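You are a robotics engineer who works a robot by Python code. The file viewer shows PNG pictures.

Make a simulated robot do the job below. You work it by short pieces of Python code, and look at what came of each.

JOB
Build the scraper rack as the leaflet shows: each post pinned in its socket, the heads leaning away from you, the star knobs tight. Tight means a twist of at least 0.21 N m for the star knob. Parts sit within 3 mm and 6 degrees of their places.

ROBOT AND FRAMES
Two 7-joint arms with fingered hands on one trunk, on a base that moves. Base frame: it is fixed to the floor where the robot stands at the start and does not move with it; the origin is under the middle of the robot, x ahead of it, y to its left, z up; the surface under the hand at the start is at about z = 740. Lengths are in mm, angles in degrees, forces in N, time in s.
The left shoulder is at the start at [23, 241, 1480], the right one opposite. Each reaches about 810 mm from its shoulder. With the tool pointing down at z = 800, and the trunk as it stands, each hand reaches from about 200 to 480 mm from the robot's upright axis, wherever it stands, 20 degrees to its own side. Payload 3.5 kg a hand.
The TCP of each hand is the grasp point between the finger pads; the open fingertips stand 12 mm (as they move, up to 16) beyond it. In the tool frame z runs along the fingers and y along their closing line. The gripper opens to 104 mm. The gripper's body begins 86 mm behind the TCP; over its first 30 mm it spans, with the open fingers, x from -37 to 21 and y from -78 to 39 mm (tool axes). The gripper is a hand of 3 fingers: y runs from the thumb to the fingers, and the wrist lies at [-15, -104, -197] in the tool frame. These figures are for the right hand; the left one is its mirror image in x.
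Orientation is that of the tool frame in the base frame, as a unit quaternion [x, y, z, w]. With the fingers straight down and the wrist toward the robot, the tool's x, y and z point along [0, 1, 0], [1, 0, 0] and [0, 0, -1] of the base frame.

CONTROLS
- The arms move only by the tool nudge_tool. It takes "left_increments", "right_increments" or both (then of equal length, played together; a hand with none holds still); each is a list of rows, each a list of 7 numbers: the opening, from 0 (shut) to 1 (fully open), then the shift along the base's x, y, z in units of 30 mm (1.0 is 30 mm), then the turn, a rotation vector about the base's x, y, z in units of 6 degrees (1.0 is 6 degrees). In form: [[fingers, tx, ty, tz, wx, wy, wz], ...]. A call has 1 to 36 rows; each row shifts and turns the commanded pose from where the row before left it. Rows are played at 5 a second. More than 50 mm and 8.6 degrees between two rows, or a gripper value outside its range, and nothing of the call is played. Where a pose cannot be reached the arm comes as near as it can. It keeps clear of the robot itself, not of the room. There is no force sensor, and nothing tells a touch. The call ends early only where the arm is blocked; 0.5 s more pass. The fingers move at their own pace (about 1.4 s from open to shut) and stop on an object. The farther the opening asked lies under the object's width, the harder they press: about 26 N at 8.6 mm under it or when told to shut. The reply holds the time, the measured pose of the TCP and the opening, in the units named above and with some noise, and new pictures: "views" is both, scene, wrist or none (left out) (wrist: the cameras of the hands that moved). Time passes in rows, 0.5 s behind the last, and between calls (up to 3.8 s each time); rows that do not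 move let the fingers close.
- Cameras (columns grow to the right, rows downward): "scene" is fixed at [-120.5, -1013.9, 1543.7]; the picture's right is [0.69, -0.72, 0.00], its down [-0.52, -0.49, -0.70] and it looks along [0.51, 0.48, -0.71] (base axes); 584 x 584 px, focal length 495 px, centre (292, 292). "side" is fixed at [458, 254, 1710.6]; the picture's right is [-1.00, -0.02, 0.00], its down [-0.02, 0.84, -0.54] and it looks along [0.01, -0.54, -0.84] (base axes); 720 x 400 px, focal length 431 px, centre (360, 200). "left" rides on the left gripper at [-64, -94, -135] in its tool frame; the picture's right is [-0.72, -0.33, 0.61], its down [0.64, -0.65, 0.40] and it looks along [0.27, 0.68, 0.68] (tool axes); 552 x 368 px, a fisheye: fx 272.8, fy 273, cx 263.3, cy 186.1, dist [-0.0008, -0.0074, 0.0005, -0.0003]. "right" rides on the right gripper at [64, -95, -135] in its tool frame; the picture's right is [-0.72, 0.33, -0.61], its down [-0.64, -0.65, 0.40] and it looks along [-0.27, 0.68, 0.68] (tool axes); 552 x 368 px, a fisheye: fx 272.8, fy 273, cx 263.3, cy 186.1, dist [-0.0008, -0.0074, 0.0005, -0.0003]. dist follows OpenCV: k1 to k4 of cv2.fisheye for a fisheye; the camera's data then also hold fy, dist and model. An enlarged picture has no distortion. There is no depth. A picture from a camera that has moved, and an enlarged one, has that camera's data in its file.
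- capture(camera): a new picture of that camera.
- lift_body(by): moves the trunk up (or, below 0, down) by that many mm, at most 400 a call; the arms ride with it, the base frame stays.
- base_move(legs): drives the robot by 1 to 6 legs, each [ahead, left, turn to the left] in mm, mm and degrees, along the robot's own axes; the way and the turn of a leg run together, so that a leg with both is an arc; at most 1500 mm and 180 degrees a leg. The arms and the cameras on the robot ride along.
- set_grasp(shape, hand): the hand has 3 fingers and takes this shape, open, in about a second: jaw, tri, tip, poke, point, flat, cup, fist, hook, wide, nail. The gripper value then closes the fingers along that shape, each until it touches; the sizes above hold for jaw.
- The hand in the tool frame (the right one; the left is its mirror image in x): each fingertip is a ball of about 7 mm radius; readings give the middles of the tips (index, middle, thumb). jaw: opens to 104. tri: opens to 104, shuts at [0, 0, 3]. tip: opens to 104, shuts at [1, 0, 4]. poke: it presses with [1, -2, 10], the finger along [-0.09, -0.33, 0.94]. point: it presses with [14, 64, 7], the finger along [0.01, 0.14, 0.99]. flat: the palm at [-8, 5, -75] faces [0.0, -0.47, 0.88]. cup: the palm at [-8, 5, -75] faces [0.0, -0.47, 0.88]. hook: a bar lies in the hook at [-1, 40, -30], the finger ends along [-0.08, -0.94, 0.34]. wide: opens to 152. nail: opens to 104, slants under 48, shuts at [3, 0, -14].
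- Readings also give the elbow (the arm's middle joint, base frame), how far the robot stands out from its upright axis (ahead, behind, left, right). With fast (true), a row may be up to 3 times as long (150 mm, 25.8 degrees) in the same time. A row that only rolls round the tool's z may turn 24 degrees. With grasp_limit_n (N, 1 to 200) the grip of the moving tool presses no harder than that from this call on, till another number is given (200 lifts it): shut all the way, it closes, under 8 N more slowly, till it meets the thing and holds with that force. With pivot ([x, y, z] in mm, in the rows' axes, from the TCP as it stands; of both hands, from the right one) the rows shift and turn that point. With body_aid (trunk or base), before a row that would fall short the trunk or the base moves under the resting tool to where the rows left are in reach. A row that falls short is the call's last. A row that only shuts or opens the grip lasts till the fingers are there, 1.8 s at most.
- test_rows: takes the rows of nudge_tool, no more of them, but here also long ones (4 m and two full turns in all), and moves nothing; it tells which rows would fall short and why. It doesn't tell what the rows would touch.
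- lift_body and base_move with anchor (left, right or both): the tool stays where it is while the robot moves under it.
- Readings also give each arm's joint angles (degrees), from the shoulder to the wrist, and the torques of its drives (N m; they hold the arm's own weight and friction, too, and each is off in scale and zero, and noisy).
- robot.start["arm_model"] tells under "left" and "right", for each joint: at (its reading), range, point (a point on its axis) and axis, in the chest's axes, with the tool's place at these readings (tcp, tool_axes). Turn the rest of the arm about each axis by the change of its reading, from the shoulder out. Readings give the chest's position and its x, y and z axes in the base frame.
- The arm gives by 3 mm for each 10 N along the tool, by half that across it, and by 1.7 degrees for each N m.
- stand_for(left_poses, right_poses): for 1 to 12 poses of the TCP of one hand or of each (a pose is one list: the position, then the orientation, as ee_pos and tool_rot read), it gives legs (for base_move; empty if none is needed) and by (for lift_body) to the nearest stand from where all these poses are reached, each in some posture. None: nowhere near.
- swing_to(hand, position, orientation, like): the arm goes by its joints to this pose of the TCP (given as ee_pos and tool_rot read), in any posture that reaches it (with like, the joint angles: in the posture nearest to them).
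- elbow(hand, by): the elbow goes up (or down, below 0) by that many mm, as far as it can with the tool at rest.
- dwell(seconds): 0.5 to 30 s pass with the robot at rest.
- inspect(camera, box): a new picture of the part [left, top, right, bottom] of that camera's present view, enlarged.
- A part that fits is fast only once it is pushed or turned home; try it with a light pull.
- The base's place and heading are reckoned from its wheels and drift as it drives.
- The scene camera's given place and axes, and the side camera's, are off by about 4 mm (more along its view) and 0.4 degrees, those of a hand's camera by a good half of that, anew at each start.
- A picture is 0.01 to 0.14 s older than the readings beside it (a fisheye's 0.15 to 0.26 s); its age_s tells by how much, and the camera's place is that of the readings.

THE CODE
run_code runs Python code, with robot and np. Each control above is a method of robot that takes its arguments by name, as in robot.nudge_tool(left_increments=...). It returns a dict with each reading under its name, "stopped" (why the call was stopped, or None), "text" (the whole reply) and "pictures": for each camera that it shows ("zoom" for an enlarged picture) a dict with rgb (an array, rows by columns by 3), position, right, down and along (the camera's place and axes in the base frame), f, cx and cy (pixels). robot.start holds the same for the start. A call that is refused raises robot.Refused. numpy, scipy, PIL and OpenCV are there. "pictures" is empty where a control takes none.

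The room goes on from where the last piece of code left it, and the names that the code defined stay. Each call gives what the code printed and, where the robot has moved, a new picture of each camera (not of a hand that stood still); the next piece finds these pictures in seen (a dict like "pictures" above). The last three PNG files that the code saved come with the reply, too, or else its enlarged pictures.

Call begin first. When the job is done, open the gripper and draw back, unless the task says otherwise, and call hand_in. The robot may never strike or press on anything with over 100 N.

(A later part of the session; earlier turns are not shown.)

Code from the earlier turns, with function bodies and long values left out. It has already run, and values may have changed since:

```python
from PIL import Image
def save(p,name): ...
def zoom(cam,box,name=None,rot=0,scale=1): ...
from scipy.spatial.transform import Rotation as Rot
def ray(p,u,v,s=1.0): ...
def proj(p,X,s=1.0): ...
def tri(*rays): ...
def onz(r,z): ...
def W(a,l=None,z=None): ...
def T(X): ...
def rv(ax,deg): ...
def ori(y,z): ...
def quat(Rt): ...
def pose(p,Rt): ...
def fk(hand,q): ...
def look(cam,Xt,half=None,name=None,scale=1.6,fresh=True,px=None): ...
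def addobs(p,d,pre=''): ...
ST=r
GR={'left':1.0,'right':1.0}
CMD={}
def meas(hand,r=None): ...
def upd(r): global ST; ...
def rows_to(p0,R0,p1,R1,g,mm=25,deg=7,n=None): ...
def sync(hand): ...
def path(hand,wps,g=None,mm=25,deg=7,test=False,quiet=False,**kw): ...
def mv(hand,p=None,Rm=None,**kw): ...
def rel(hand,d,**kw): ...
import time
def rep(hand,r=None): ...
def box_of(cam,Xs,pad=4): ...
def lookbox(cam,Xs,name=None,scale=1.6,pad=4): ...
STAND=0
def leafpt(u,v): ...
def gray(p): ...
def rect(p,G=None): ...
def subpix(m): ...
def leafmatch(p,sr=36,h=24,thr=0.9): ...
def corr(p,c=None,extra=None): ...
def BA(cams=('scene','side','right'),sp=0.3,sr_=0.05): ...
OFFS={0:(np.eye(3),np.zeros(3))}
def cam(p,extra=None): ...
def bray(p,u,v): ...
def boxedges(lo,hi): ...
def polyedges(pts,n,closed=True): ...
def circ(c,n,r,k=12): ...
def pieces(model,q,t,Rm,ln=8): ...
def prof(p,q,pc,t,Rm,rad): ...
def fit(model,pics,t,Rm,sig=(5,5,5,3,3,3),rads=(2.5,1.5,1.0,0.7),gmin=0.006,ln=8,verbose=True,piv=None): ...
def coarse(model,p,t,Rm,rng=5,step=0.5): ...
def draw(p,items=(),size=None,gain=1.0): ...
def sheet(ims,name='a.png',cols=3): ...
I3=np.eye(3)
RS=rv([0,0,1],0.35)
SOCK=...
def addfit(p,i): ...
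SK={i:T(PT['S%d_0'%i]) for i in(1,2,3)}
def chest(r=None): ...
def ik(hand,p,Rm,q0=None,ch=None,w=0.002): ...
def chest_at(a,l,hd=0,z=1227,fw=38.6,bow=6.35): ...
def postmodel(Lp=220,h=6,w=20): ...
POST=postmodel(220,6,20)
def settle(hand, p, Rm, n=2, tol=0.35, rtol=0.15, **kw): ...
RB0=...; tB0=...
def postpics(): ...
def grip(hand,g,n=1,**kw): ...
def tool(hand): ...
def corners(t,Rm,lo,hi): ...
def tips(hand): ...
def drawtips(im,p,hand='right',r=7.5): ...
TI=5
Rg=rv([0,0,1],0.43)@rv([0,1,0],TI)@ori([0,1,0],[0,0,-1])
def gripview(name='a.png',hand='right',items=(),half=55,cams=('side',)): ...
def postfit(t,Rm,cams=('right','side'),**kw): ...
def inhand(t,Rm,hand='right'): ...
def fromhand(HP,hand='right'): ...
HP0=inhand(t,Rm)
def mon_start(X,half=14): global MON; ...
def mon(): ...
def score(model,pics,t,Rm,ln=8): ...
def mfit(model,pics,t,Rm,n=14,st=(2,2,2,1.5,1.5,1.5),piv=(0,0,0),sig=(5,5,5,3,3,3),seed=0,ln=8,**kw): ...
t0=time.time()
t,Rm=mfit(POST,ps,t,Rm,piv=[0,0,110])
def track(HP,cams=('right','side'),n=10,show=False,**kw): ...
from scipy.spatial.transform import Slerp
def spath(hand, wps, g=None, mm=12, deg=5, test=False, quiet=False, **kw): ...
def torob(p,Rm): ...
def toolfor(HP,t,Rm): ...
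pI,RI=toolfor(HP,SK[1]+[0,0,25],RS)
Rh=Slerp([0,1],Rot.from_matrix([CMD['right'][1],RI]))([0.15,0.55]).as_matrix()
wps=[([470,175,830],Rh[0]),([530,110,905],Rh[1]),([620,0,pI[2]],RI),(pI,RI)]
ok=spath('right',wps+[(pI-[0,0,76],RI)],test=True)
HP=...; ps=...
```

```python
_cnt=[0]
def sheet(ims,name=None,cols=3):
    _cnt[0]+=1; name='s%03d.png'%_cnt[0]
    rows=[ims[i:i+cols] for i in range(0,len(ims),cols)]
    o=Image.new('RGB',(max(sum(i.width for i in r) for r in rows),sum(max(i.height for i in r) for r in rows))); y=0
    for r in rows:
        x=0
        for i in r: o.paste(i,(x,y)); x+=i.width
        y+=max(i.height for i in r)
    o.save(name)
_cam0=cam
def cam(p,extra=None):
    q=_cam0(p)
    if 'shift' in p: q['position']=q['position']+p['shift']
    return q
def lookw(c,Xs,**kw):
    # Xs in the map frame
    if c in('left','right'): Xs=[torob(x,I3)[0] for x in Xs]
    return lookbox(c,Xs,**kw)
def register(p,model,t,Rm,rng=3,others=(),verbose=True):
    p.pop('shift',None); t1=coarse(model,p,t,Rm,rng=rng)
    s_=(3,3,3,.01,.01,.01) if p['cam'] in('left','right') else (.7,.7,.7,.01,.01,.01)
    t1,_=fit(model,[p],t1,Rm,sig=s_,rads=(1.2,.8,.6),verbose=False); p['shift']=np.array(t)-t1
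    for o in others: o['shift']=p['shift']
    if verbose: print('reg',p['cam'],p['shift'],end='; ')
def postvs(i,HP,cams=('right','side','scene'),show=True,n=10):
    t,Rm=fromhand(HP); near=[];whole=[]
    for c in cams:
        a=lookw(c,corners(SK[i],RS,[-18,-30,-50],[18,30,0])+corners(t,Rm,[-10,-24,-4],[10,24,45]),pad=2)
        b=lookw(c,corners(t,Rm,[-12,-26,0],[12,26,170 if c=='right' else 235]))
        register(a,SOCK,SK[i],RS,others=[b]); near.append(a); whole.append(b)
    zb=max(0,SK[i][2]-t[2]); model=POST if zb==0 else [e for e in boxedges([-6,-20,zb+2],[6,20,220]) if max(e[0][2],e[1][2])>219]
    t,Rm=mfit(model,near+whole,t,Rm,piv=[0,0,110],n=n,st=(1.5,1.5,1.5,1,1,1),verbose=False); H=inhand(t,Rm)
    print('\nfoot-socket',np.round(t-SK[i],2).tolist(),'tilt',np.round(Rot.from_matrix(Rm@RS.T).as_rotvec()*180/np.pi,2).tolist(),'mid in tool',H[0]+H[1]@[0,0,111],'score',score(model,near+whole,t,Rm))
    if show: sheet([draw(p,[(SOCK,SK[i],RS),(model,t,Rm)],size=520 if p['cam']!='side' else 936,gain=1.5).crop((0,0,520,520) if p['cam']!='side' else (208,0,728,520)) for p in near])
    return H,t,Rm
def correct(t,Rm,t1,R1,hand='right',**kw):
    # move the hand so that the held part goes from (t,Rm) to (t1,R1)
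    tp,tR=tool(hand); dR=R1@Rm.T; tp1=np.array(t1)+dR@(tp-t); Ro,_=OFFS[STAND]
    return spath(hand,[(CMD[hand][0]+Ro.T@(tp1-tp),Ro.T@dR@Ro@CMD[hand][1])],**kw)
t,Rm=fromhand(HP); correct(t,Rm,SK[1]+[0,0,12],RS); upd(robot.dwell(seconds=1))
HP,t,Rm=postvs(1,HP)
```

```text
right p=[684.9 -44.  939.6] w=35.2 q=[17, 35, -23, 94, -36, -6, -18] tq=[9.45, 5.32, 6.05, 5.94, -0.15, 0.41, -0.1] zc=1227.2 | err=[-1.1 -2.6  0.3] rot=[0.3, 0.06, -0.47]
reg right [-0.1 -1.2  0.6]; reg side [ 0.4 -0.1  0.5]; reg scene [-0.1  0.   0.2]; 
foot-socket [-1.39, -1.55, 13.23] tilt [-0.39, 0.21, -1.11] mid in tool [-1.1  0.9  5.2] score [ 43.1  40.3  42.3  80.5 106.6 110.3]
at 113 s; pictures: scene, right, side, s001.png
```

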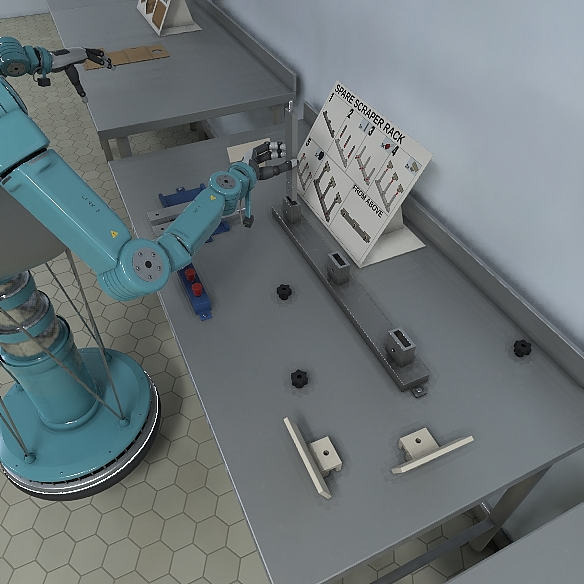

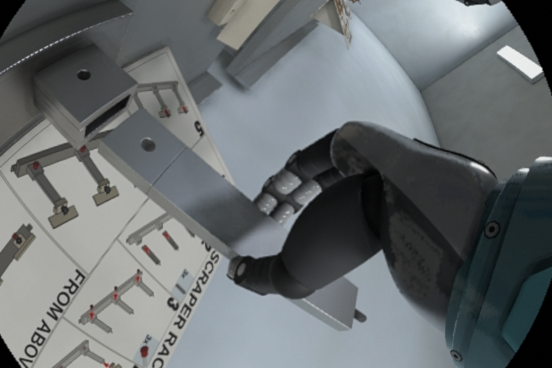

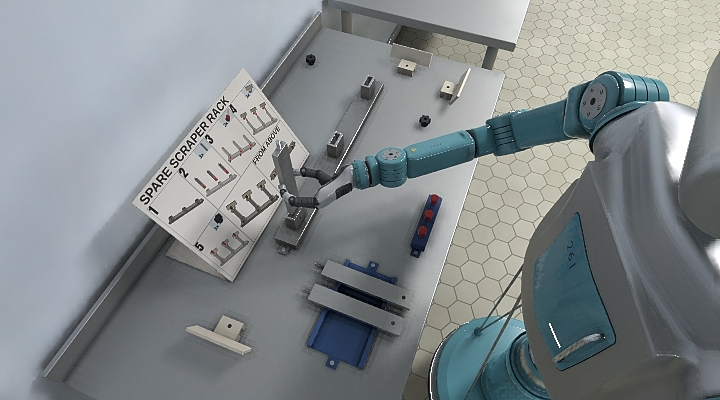

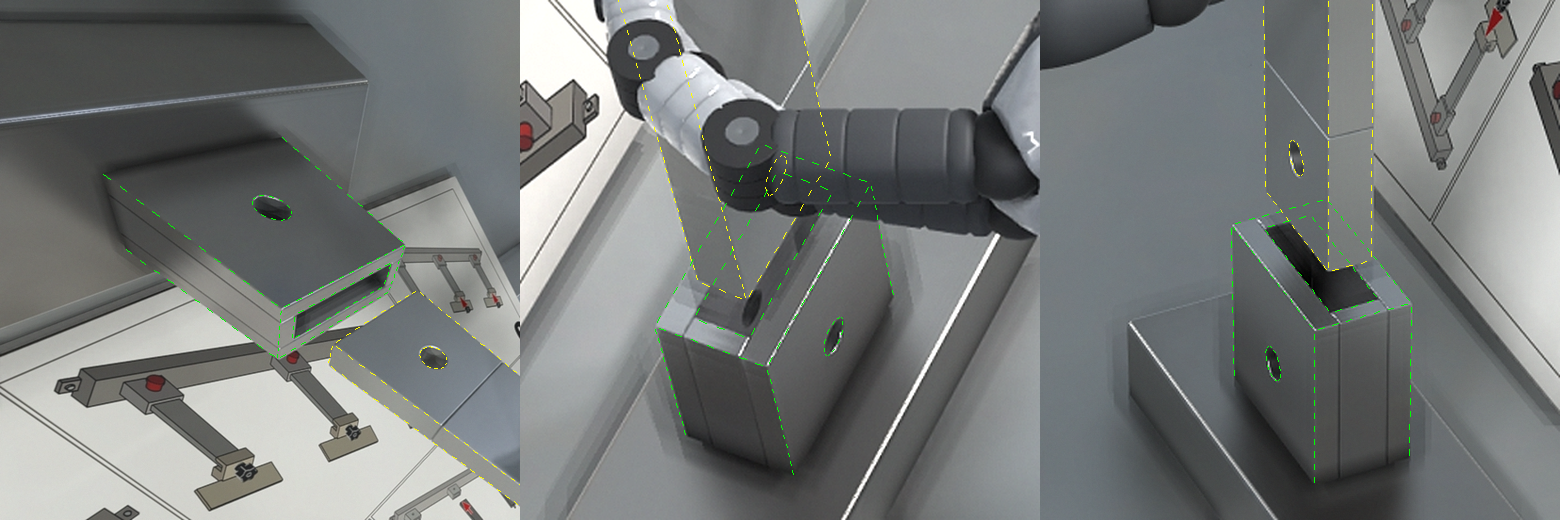

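```python
correct(t,Rm,SK[1]+[0,0,6],RS,mm=4); upd(robot.dwell(seconds=1)); HP,t,Rm=postvs(1,HP,show=False)
correct(t,Rm,SK[1]+[0,0,3],RS,mm=4); upd(robot.dwell(seconds=1)); HP,t,Rm=postvs(1,HP)
```

```text
right p=[685.7 -43.5 933.1] w=34.6 q=[17, 33, -22, 92, -37, -2, -18] tq=[8.82, 5.13, 6.01, 5.69, -0.13, 0.5, -0.14] zc=1227.2 | err=[-1.4 -2.8  1.1] rot=[0.21, 0.09, -0.18]
reg right [-1.3 -0.9  1.3]; reg side [ 0.3 -0.2  0.5]; reg scene [-0.1 -0.1  0.1]; 
foot-socket [-0.51, -0.38, 5.56] tilt [-0.07, 0.22, 0.43] mid in tool [-0.1  1.3  5.2] score [ 39.8  44.2  39.9  75.6 108.7 111. ]
right p=[685.2 -43.4 929.6] w=35.5 q=[16, 32, -21, 92, -38, -2, -19] tq=[8.71, 5.08, 5.68, 6.13, -0.14, 0.42, -0.15] zc=1227.2 | err=[-1.9 -2.9  0.1] rot=[0.06, -0.12, -0.08]
reg right [-1.  -0.9  1.3]; reg side [ 0.3 -0.1  0.4]; reg scene [-0.2 -0.1  0. ]; 
foot-socket [0.14, -0.74, 3.05] tilt [-0.61, -0.24, -0.37] mid in tool [-1.2  1.7  5.5] score [ 43.3  44.3  41.6  81.1 108.7 110.3]
at 117 s; pictures: scene, right, side, s002.png
```

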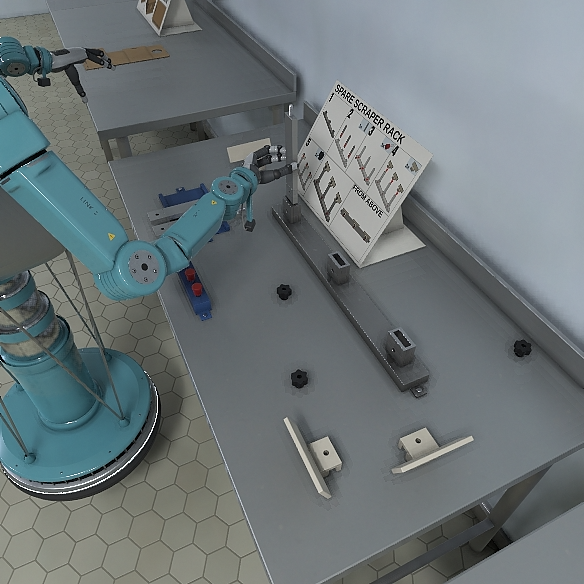

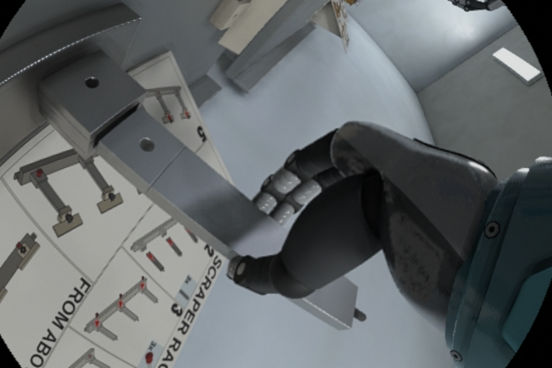

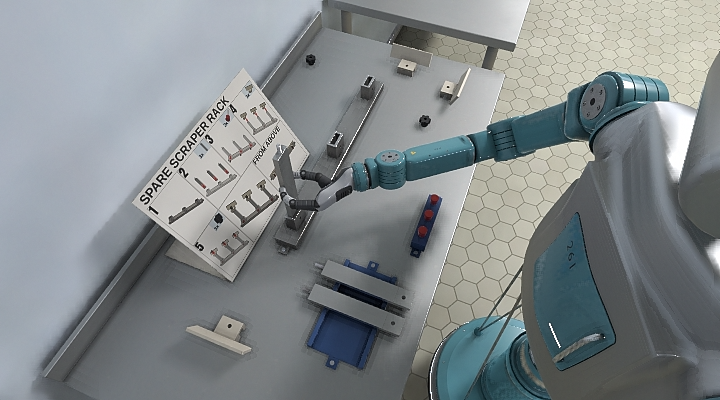

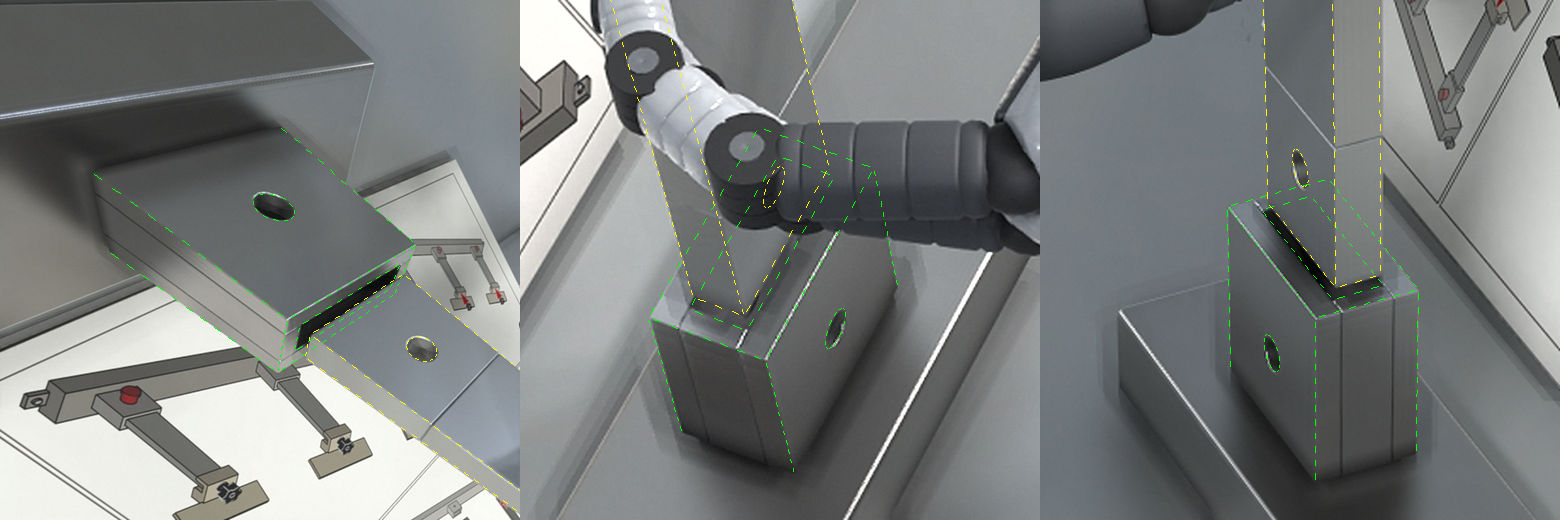

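```python
spath('right',[(CMD['right'][0]+[0,0.7,-1],None)],mm=2,quiet=True)
spath('right',[(CMD['right'][0]+[0,0,-7],None)],mm=2); upd(robot.dwell(seconds=0.5)); HP2,t,Rm=postvs(1,HP)
```

```text
right p=[685.6 -42.1 921.7] w=35.5 q=[16, 30, -20, 90, -39, 0, -20] tq=[9.02, 5.17, 5.38, 6.04, 0.0, 0.47, -0.08] zc=1227.2 | err=[-1.5 -2.4  0.2] rot=[0.06, -0.12, -0.08]
reg right [-1.1 -0.9  0.9]; reg side [-0.1  0.4 -0.2]; reg scene [-0.   0.   0.1]; 
foot-socket [0.45, 0.6, -6.59] tilt [0.05, -0.03, -0.29] mid in tool [0.6 0.7 5.6] score [21.  27.1 21.2 58.9 90.6 87. ]
at 120 s; pictures: scene, right, side, s003.png
```

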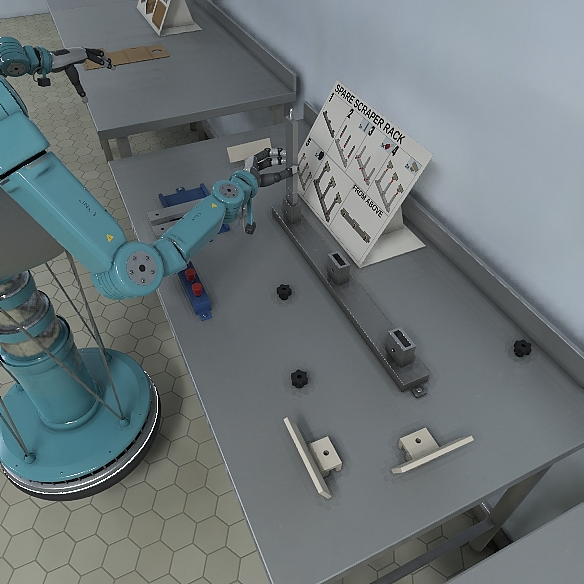

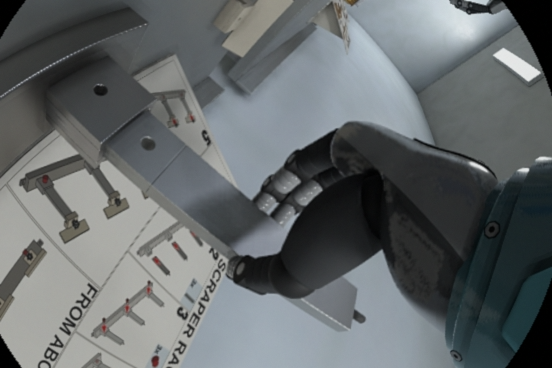

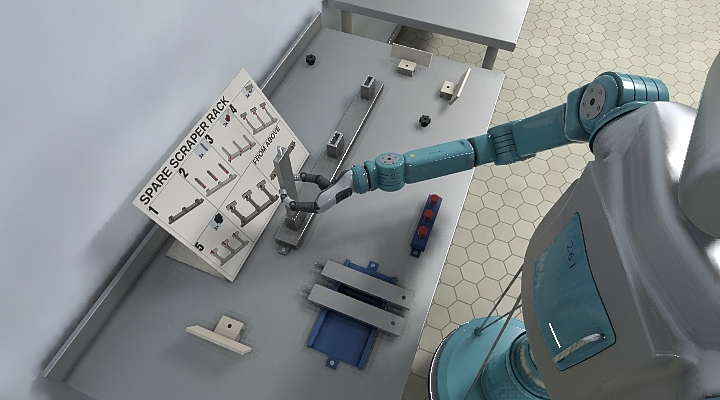

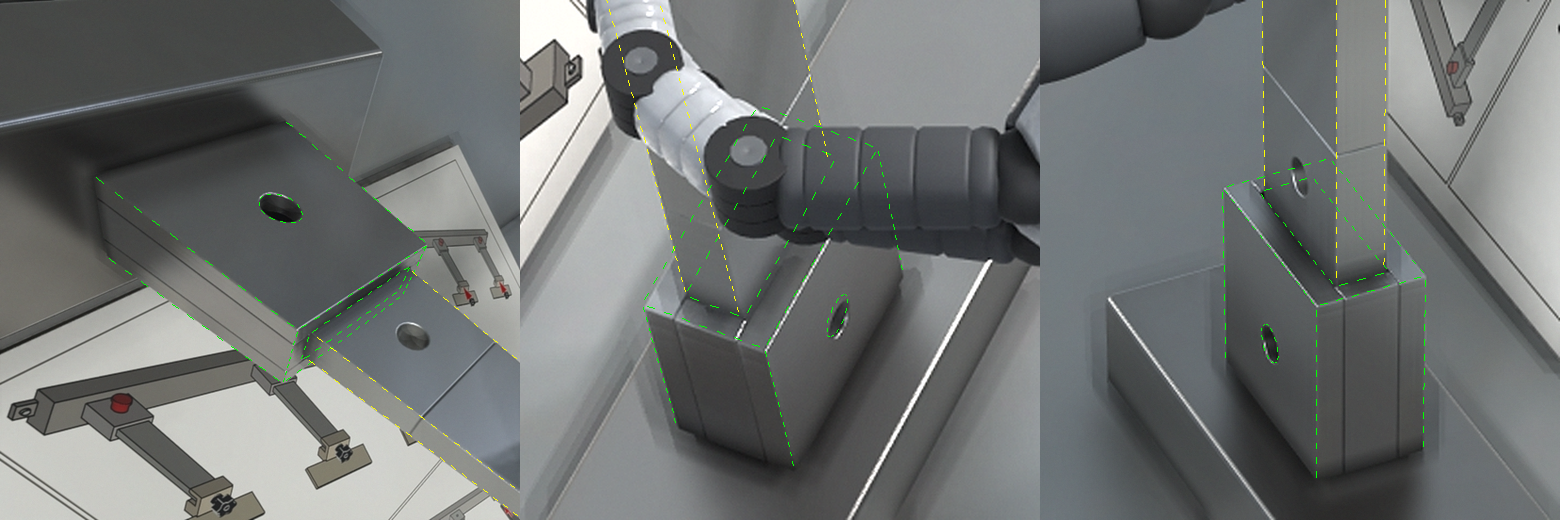

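```python
spath('right',[(CMD['right'][0]+[0,0,-22],None)],mm=4)
spath('right',[(CMD['right'][0]+[0,0,-22],None)],mm=4); upd(robot.dwell(seconds=0.5)); HP3,t,Rm=postvs(1,HP2)
```

```text
right p=[686.1 -42.5 899.3] w=35.6 q=[15, 26, -16, 85, -41, 5, -22] tq=[8.79, 4.25, 5.14, 6.22, 0.07, 0.67, -0.15] zc=1227.2 | err=[-1.  -2.7 -0.2] rot=[-0.11, -0.07, -0.09]
right p=[685.8 -41.9 878.4] w=35.6 q=[15, 21, -12, 80, -42, 11, -26] tq=[9.49, 3.86, 4.33, 6.36, 0.2, 0.75, -0.14] zc=1227.2 | err=[-1.3 -2.1  0.9] rot=[0.06, -0.12, -0.08]
reg right [-1.1 -0.2  0.8]; reg side [ 0.4 -0.2  0.3]; reg scene [-0.2 -0.   0. ]; 
foot-socket [0.09, 0.42, -49.28] tilt [-0.25, 0.03, 0.15] mid in tool [0.3 0.6 5.1] score [ 7.8 18.7  8.5 42.2 72.9 70.1]
at 125 s; pictures: scene, right, side, s004.png
```

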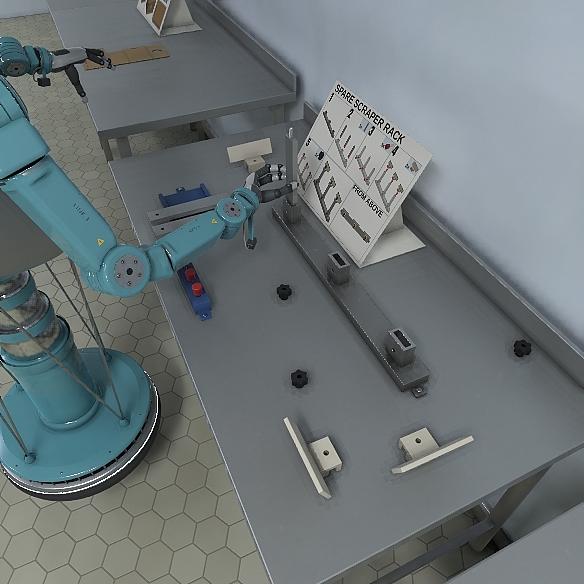

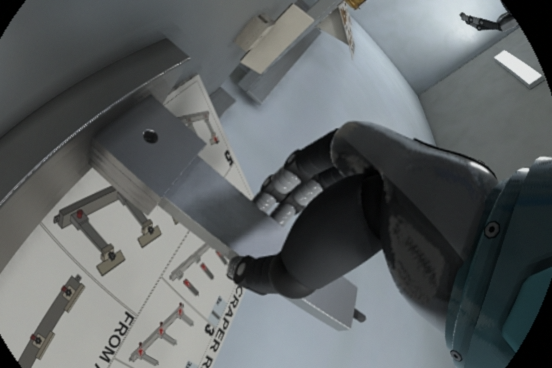

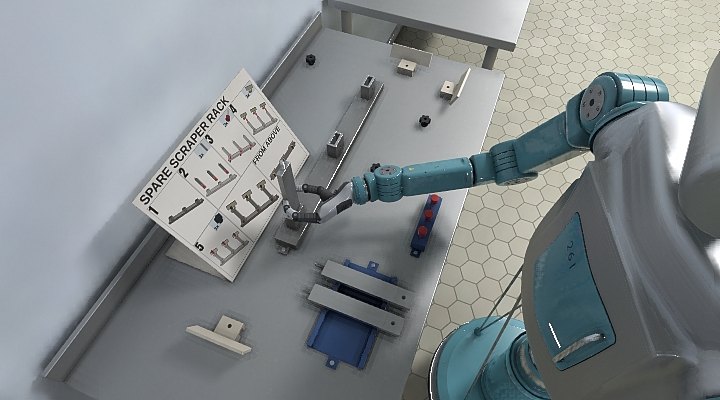

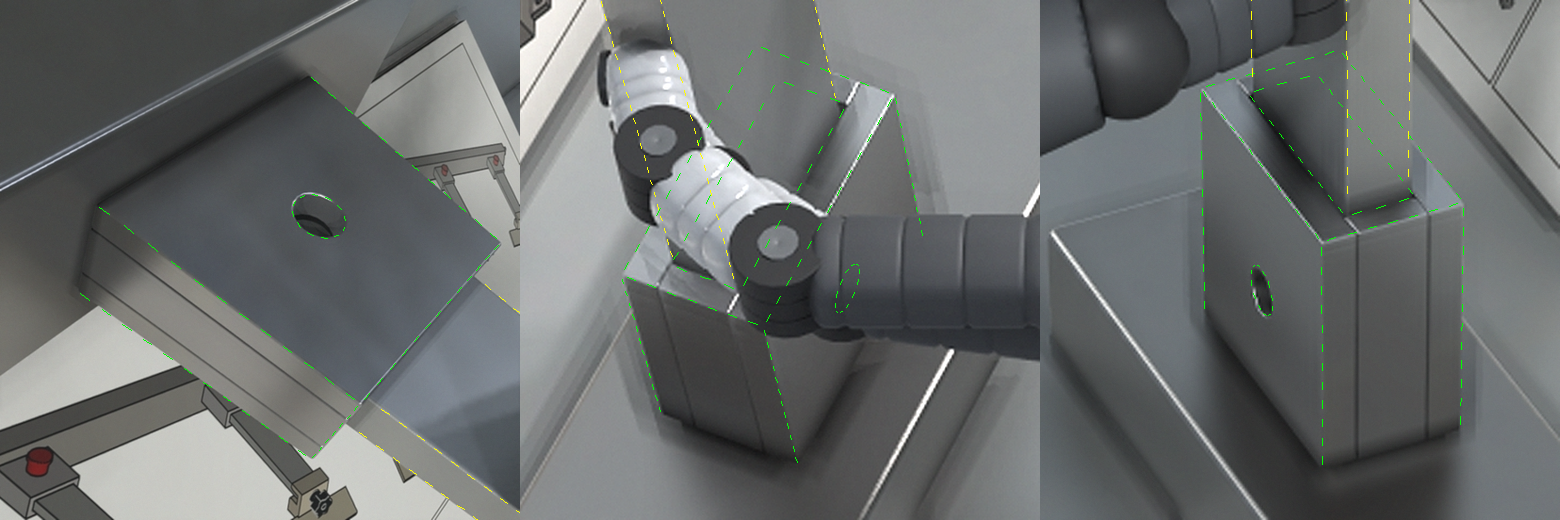

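```python
spath('right',[(CMD['right'][0]+[0,0,-2],None)],mm=2)
grip('right',0.55,3)
spath('right',[(CMD['right'][0]+[-70,0,15],None)],mm=15)
UP=[e for e in boxedges([-6,-20,53],[6,20,220]) if max(e[0][2],e[1][2])>219]
def standing(i,cams=('side','scene'),show=True):
    t=SK[i]+[0,0,-49.7]; Rm=RS; ps=[]
    for c in cams:
        a=lookw(c,corners(SK[i],RS,[-18,-30,-50],[18,30,10]),pad=2); b=lookw(c,corners(t,Rm,[-14,-28,150],[14,28,250]),pad=2); d=lookw(c,corners(t,Rm,[-14,-28,50],[14,28,160]),pad=2)
        register(a,SOCK,SK[i],RS,others=[b,d],verbose=False); ps+=[b,d]
    t,Rm=mfit(UP,ps,t,Rm,piv=[0,0,25],n=8,st=(.3,.3,.5,.8,.8,1),sig=(1,1,3,2,2,2),verbose=False)
    print('post',i,'foot-socket',np.round(t-SK[i],2).tolist(),'tilt',np.round(Rot.from_matrix(Rm@RS.T).as_rotvec()*180/np.pi,2).tolist(),'top',t+Rm@[0,0,220])
    if show: sheet([draw(p,[(UP,t,Rm)],size=450 if p['cam']!='side' else 810,gain=1.4) for p in ps[::2]])
    return t,Rm
PS={1:standing(1)}
```

```text
right p=[686.1 -41.9 878.1] w=35.6 q=[15, 21, -12, 80, -42, 11, -26] tq=[8.87, 3.8, 4.06, 5.67, 0.21, 0.67, -0.11] zc=1227.2 | err=[-1.  -2.2  2.6] rot=[0.06, -0.12, -0.08]
right p=[686.6 -42.  877.7] w=55.8 q=[15, 21, -12, 80, -42, 11, -27] tq=[7.31, 4.17, 3.37, 5.05, 0.24, 0.41, -0.01] zc=1227.2 | err=[-0.5 -2.2  2.2] rot=[0.06, -0.12, -0.08]
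right p=[615.5 -42.2 892.2] w=55.4 q=[2, 23, -13, 98, -42, 2, -26] tq=[4.76, 3.33, 3.42, 5.12, 0.08, 0.44, -0.02] zc=1227.2 | err=[-1.6 -2.5  1.7] rot=[0.06, -0.12, -0.08]
post 1 foot-socket [0.03, 0.54, -49.69] tilt [0.12, 0.09, 0.28] top [691.2 -41.9 986.9]
at 129 s; pictures: scene, right, side, s005.png
```

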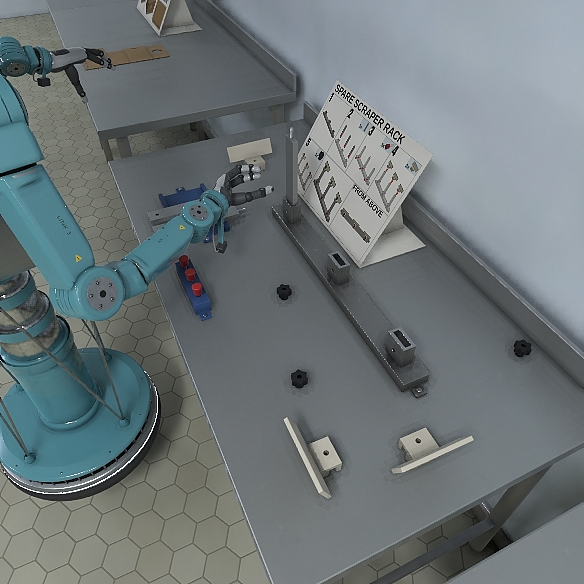

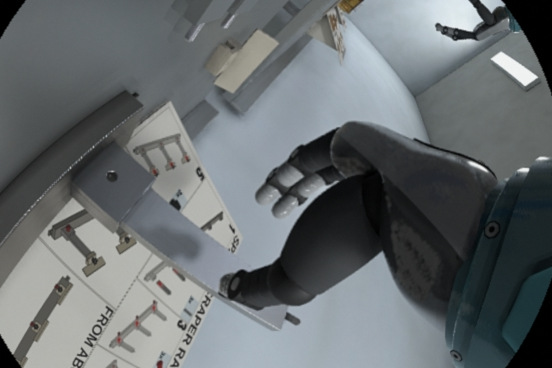

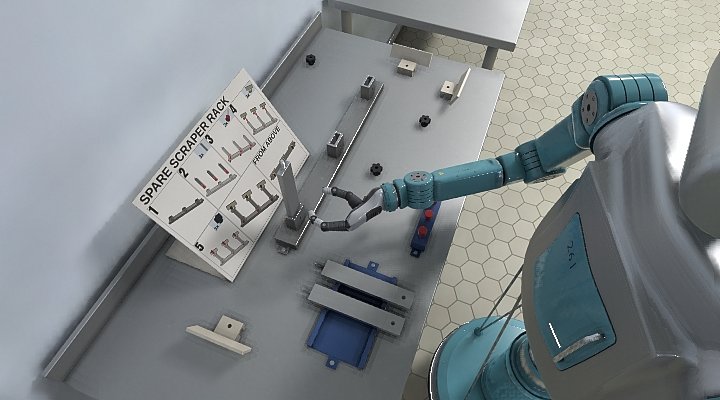

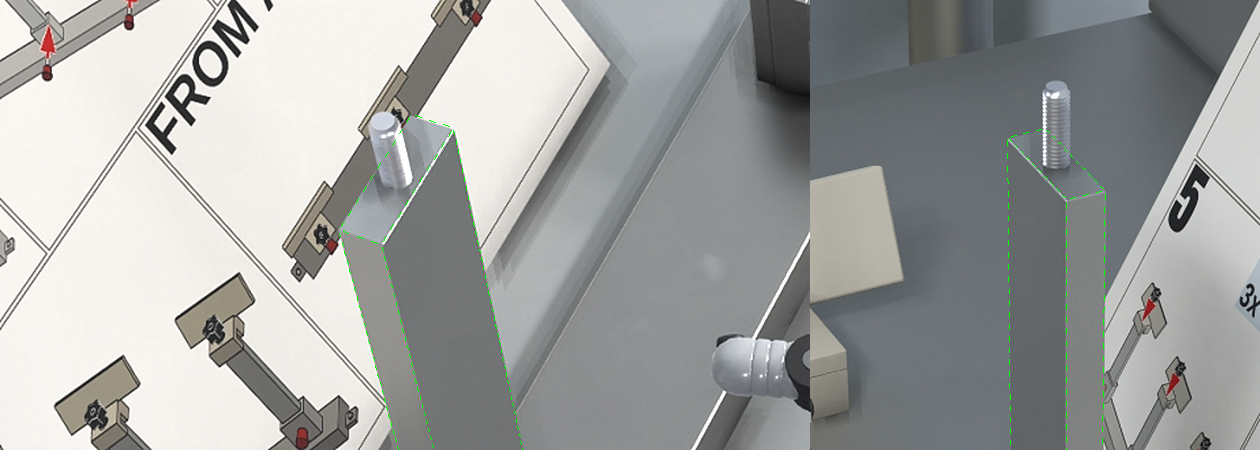

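```python
def pickpost(t0,R0):
    c=t0+R0@[0,0,113]
    spath('right',[([c[0],c[1],830],Rg)],g=0.48,mm=20,deg=7); upd(robot.dwell(seconds=0.5))
    a=lookw('right',corners(t0,R0,[-10,-25,-5],[10,25,130])); b=lookw('side',corners(t0,R0,[-10,-25,-5],[10,25,240]))
    t,Rm=mfit(POST,[a,b,],t0,R0,sig=(2,2,.2,.3,.2,1),st=(1,1,0,0,0,.5),piv=[0,0,110],n=6)
    c=t+Rm@[0,0,113.5]; yaw=np.degrees(np.arctan2(Rm[1,2],Rm[0,2])); R_=rv([0,0,1],yaw)@rv([0,1,0],TI)@ori([0,1,0],[0,0,-1]); print(c,yaw)
    p_,R_=torob([c[0],c[1],780],R_)
    spath('right',[(p_,R_)],mm=12,quiet=True); upd(robot.dwell(seconds=0.5)); settle('right',p_,R_)
    rel('right',[0,0,-14],mm=5); upd(robot.dwell(seconds=0.5)); print(tips('right'))
    return t,Rm
spath('right',[([560,0,900],rv([0,1,0],-45)@Rg)],mm=20,deg=7)
t,Rm=pickpost(tB0,RB0)
_=gripview(items=[(POST,t,Rm)])
```

```text
right p=[559.6  -3.  900.8] w=55.4 q=[38, 52, -51, 116, 30, -47, -22] tq=[8.08, 4.6, 6.34, 2.6, -0.07, 0.63, -0.01] zc=1227.7 | err=[-0.4 -3.   0.8] rot=[0.04, -0.17, -0.35]
right p=[467.3 108.9 830. ] w=49.7 q=[48, 28, -56, 88, 68, -62, -26] tq=[10.42, 1.51, 5.79, 3.49, 0.36, 0.47, 0.04] zc=1227.7 | err=[-1.  -1.3  0. ] rot=[-0.3, -0.28, -0.13]
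fit t [355.43, 109.58, 762.5] rot [-0.06, 90.31, 0.47] shift [-0.11, -0.0, 0.01, -0.02, 0.04, -0.01] [('right', 51, 110, 0.07), ('side', 87, 110, 0.05)]
[468.9 110.3 761.9] 0.337780221068283
settled [470.2 109.5 781.4] off [ 1.2 -0.8  1.4] [0.25, -0.05, 0.05] cmd-off [-0.   1.9 -1.9]
right p=[469.  109.5 765.8] w=49.7 q=[44, 24, -56, 77, 69, -55, -36] tq=[10.08, 1.36, 5.11, 3.88, 0.35, 0.42, 0.06] zc=1227.7 | err=[-1.2 -1.9  0.3] rot=[-0.09, -0.09, -0.04]
[[462.4 140.9 762.5]
 [479.2 141.5 760.4]
 [469.   76.8 761.7]]
at 140 s; pictures: scene, right, side, s006.png
```

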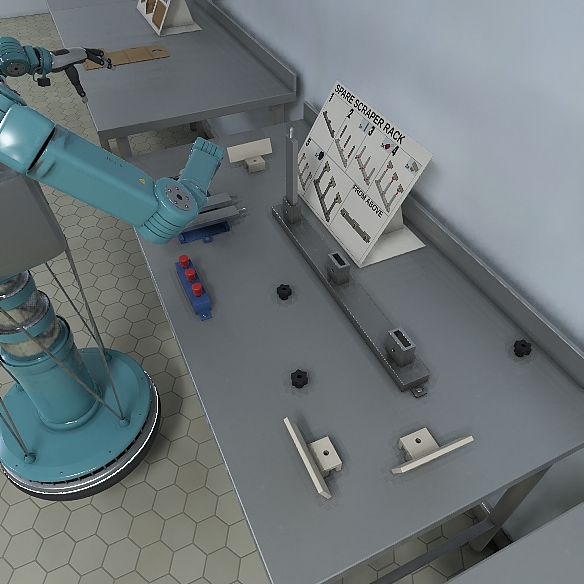

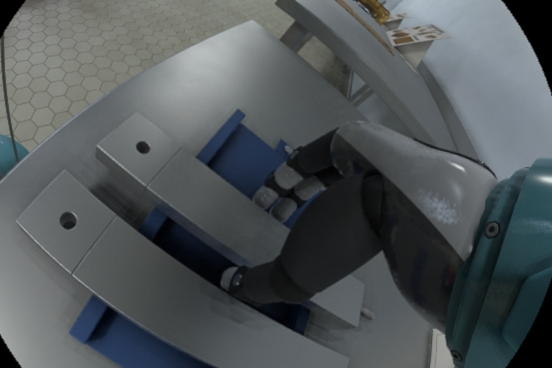

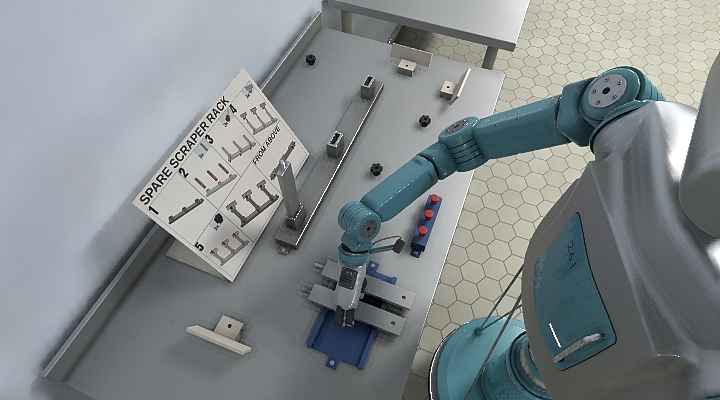

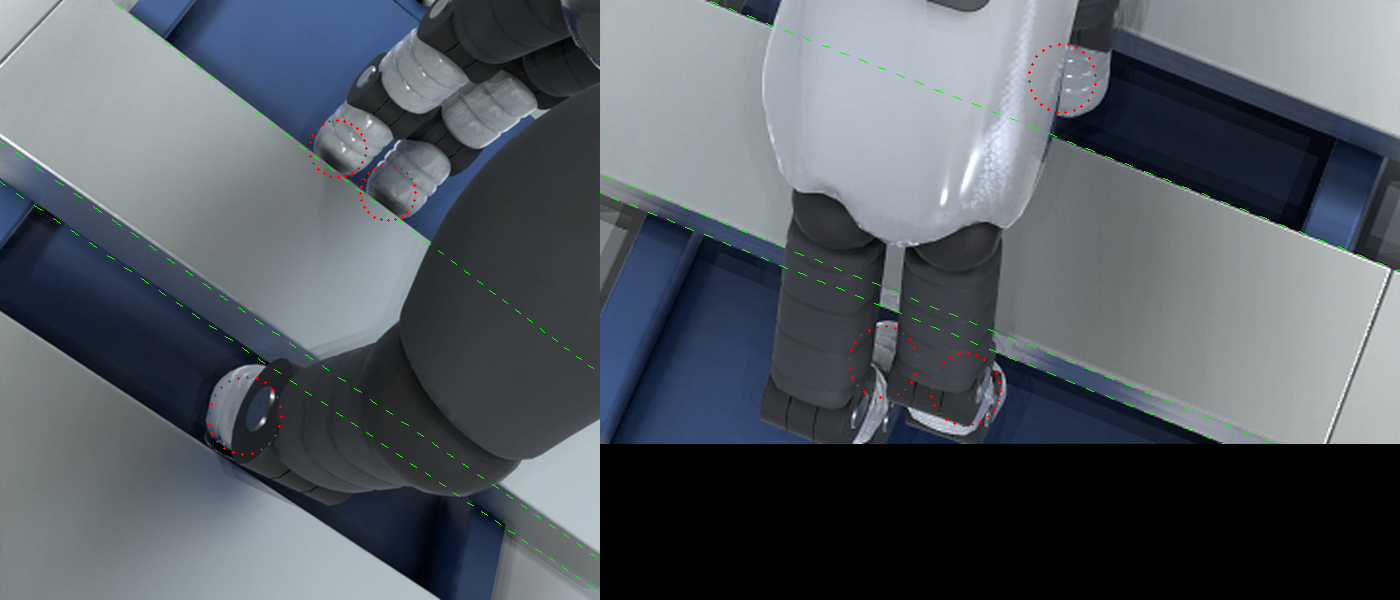

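```python
def closepost(t,Rm):
    global HP0
    grip('right',0.37,3,); grip('right',0.30,4); upd(robot.dwell(seconds=0.5))
    HP0=inhand(t,Rm); rel('right',[0,0,14],mm=2.5); H,ps=track(HP0); upd(robot.dwell(seconds=3)); H,ps=track(H,show=True); return H
HP=closepost(t,Rm)
def carry(i,HP,test=False):
    pI,RI=toolfor(HP,SK[i]+[0,0,25],RS); p0,R0=CMD['right']
    Rh=Slerp([0,1],Rot.from_matrix([R0,RI]))([0.15,0.55]).as_matrix()
    wps=[(p0+[2,-5,52],Rh[0]),(np.array([510,p0[1]-70,905]),Rh[1]),([580,p0[1]-190,pI[2]],RI),([610,pI[1],pI[2]],RI),(pI,RI)]
    if test: return spath('right',wps+[(pI-[0,0,76],RI)],test=True)
    return wps
carry(2,HP,True)
```

```text
right p=[469.  109.8 765.9] w=39.1 q=[44, 24, -56, 77, 69, -55, -36] tq=[10.33, 1.64, 5.18, 3.35, 0.38, 0.24, -0.02] zc=1227.7 | err=[-1.2 -1.6  0.4] rot=[-0.09, -0.09, -0.04]
right p=[468.9 109.8 765.9] w=33.8 q=[44, 24, -57, 77, 69, -55, -36] tq=[10.36, 1.7, 5.26, 3.51, 0.33, 0.35, 0.02] zc=1227.7 | err=[-1.3 -1.6  0.4] rot=[-0.09, -0.09, -0.04]
right p=[468.9 109.4 780.4] w=33.6 q=[45, 25, -56, 80, 69, -56, -34] tq=[11.73, 0.86, 6.31, 4.34, 0.7, 0.6, 0.02] zc=1227.7 | err=[-1.3 -1.9  0.9] rot=[-0.2, -0.11, 0.08]
t=144.7 w 33.6 mid in tool [ 1.  -0.5  6.1] rot in tool [ 0.1 -0.3 -0.3] ends [356.4 107.5 774.6] [576.3 110.4 774.3] score [69.8 97.9]
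t=147.7 w 34.8 mid in tool [ 1.4 -0.7  5.9] rot in tool [ 0.2 -1.4 -0.7] ends [355.9 106.6 772.7] [575.8 111.  776.1] score [73.2 97.4]
23 every row is in reach
at 148 s; pictures: scene, right, side, s007.png
```

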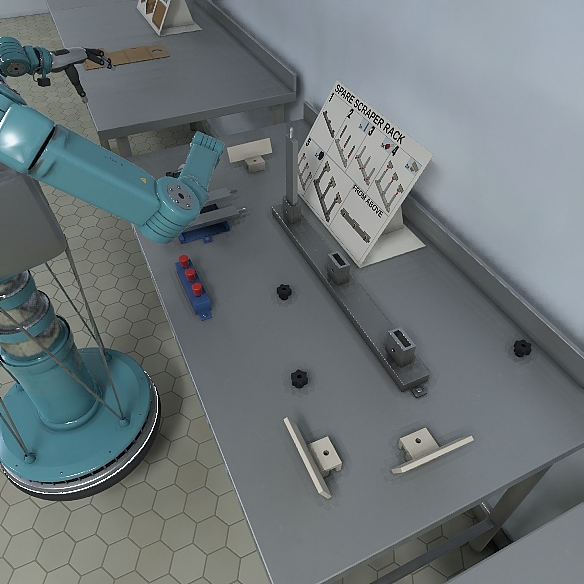

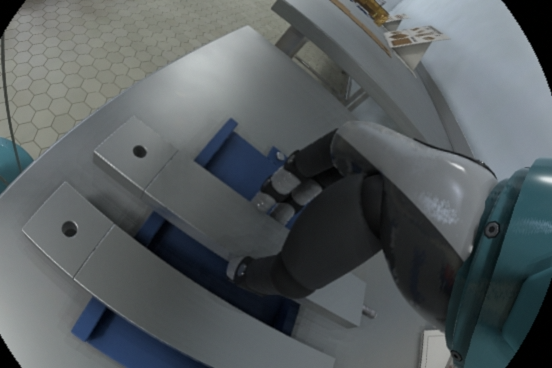

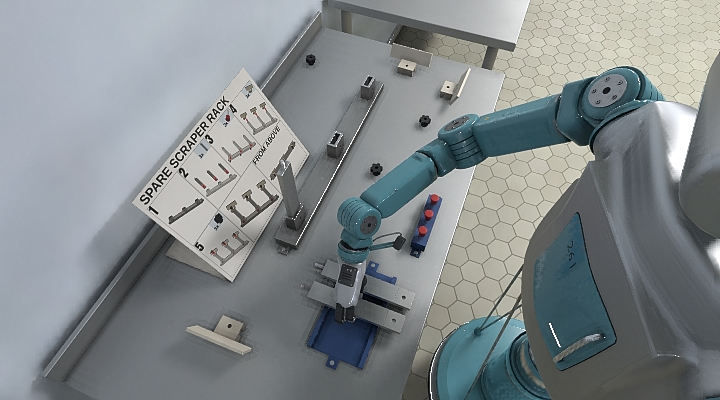

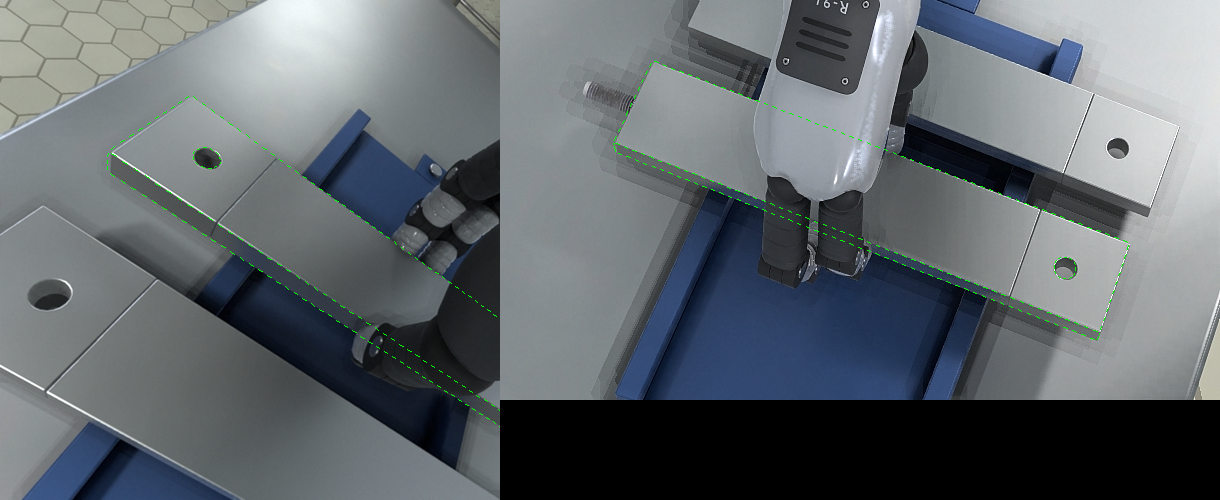

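```python
def seat(HP,show=False):
    t,Rm=fromhand(HP); tp,tR=tool('right'); m=HP[0]+HP[1]@[0,0,111]; t=t-tR[:,1]*(m[1]-0.2)
    p=lookw('right',corners(t,Rm,[-14,-30,-10],[14,30,240]))
    p2=lookw('right',corners(t,Rm,[-14,-30,-10],[14,30,130]))
    t,Rm=mfit(POST,[p,p2],t,Rm,piv=[0,0,110],n=12,st=(1.5,0,1.5,1,1.5,1),sig=(5,.02,5,3,3,3),verbose=False); H=inhand(t,Rm)
    print('hand-only: mid in tool',H[0]+H[1]@[0,0,111],'rot',Rot.from_matrix(H[1]@HP0[1].T).as_rotvec()*180/np.pi,ST['right_fingertips'])
    if show: sheet([drawtips(draw(p2,[(POST,t,Rm)],size=700,gain=1.5),p2,r=6.5)])
    return H
seat(HP); upd(robot.dwell(seconds=4)); _=seat(HP,True)
```

```text
hand-only: mid in tool [1.7 0.2 7.1] rot [-0.4 -1.9 -0.6] [[6.3, 25.2, 3.8], [-10.9, 25.3, 3.0], [-0.9, -24.9, 2.6]]
hand-only: mid in tool [1.7 0.2 7.1] rot [-0.4 -1.9 -0.6] [[6.3, 25.2, 3.8], [-10.9, 25.3, 3.0], [-0.9, -24.9, 2.6]]
at 152 s; pictures: scene, side, s008.png
```

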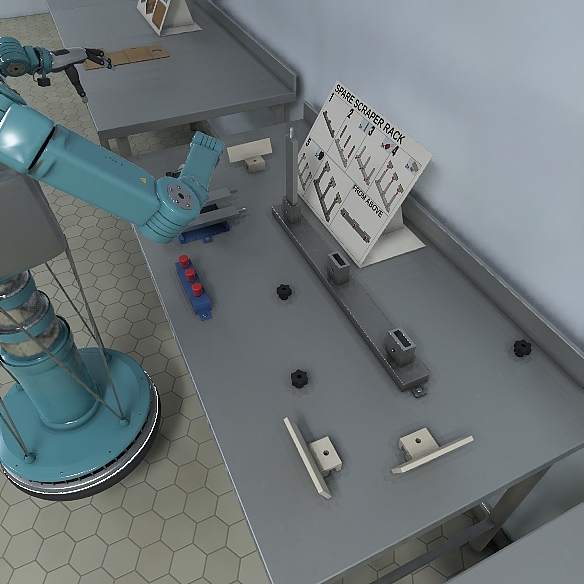

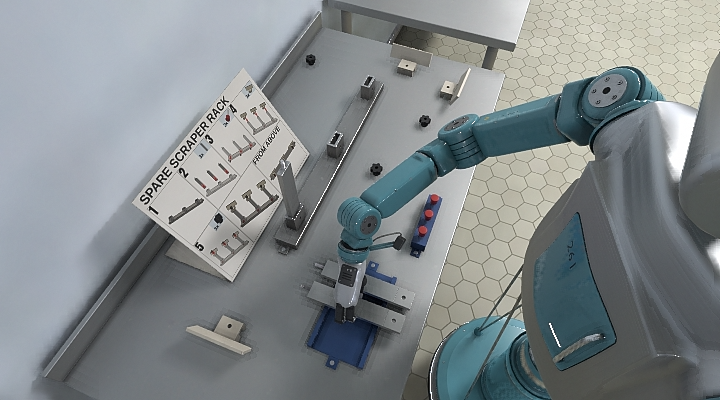

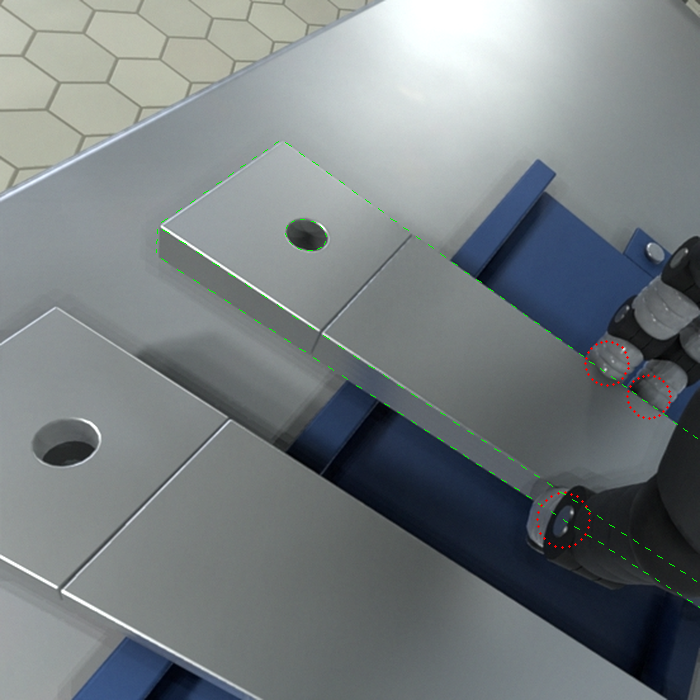

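```python
rel('right',[0,0,-12.5],mm=2.5); grip('right',0.48,3)
rel('right',[-0.8,0.5,-4],mm=2); upd(robot.dwell(seconds=0.5)); rep('right')
t,Rm=tB0,RB0
a=lookw('right',corners(t,Rm,[-10,-25,-5],[10,25,130])); b=lookw('side',corners(t,Rm,[-10,-25,-5],[10,25,240]))
t,Rm=mfit(POST,[a,b],t,Rm,sig=(2,2,2,.3,.2,1),st=(1,1,1,0,0,.5),piv=[0,0,110],n=8)
HP0=inhand(t,Rm); print(HP0[0]+HP0[1]@[0,0,111])
grip('right',0.37,3); H=seat(HP0)
grip('right',0.335,3); H=seat(H)
grip('right',0.30,3); upd(robot.dwell(seconds=1)); H=seat(H)
rel('right',[0,0,6],mm=1.5); H=seat(H)
rel('right',[0,0,8],mm=2); upd(robot.dwell(seconds=2)); HP=seat(H,True)
```

```text
right p=[470.  109.6 765.8] w=34.7 q=[44, 24, -56, 77, 69, -55, -36] tq=[11.31, 0.53, 6.09, 4.43, 0.64, 0.62, 0.08] zc=1227.7 | err=[-0.1 -1.8 -1.2] rot=[-0.09, -0.09, -0.04]
right p=[467.9 110.  766.7] w=48.9 q=[44, 24, -56, 77, 69, -55, -36] tq=[10.31, 0.99, 5.29, 3.61, 0.43, 0.39, 0.02] zc=1227.7 | err=[-2.2 -1.4 -0.3] rot=[-0.22, 0.0, -0.03]
right p=[468.5 110.4 762.7] w=48.9 q=[44, 24, -56, 76, 69, -55, -36] tq=[10.32, 1.11, 5.22, 3.71, 0.4, 0.43, 0.02] zc=1227.7 | err=[-0.8 -1.5 -0.3] rot=[-0.22, 0.0, -0.03]
right p=[468.4 110.3 762.5] w=48.9 q=[44, 24, -56, 76, 69, -54, -36] tq=[10.13, 1.47, 5.24, 3.63, 0.43, 0.38, 0.02] zc=1227.7 | err=[-0.9 -1.5 -0.5] rot=[-0.11, 0.02, -0.03]
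fit t [355.37, 110.14, 763.12] rot [0.5, 90.42, -0.19] shift [-0.2, -0.01, -0.01, -0.04, 0.04, -0.01] [('right', 50, 110, 0.06), ('side', 81, 110, 0.06)]
[ 2.1 -1.   0.4]
right p=[468.4 110.3 762.5] w=39.4 q=[44, 24, -56, 76, 69, -54, -36] tq=[10.3, 1.16, 5.23, 3.57, 0.42, 0.35, 0.02] zc=1227.7 | err=[-0.9 -1.5 -0.5] rot=[-0.22, 0.0, -0.03]
hand-only: mid in tool [1.  0.2 1.3] rot [-0.1 -0.6  0. ] [[5.6, 26.4, 4.1], [-11.6, 25.8, 3.6], [-0.1, -27.7, 2.8]]
right p=[468.4 110.5 762.4] w=37.1 q=[44, 24, -56, 76, 69, -54, -36] tq=[10.42, 1.21, 5.26, 3.47, 0.33, 0.29, 0.05] zc=1227.7 | err=[-1.  -1.4 -0.6] rot=[0.04, -0.18, -0.04]
hand-only: mid in tool [1.  0.2 1.3] rot [ 0.1 -0.5  0.1] [[6.1, 24.4, 3.4], [-10.6, 24.6, 4.8], [0.3, -26.0, 2.4]]
right p=[468.4 110.3 762.6] w=34.4 q=[44, 24, -56, 76, 69, -54, -36] tq=[10.43, 1.18, 5.03, 3.74, 0.39, 0.23, 0.03] zc=1227.7 | err=[-0.9 -1.5 -0.4] rot=[0.04, -0.18, -0.04]
hand-only: mid in tool [1.2 0.2 1.4] rot [-0.1 -0.6  0.1] [[6.0, 24.2, 3.8], [-10.6, 24.6, 4.8], [-0.4, -24.9, 3.5]]
right p=[467.2 109.7 768.4] w=34.1 q=[44, 24, -56, 78, 69, -55, -36] tq=[11.73, 0.82, 6.21, 4.29, 0.7, 0.59, 0.04] zc=1227.7 | err=[-2.2 -2.2 -0.6] rot=[-0.22, 0.0, 0.08]
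hand-only: mid in tool [1.  0.2 4.3] rot [-0.9 -1.7 -0.2] [[6.0, 24.2, 3.8], [-10.6, 24.6, 4.8], [-0.4, -24.9, 3.5]]
right p=[468.9 110.3 778. ] w=34.6 q=[45, 25, -56, 79, 69, -56, -34] tq=[11.84, 0.3, 6.27, 4.07, 0.7, 0.53, 0.07] zc=1227.7 | err=[-0.5 -1.6  1. ] rot=[-0.2, -0.11, 0.08]
hand-only: mid in tool [2.8 0.2 3. ] rot [-1.2 -0.6 -0.4] [[6.0, 24.2, 3.8], [-10.6, 24.6, 4.8], [0.5, -26.2, 3.2]]
at 165 s; pictures: scene, side, s009.png
```

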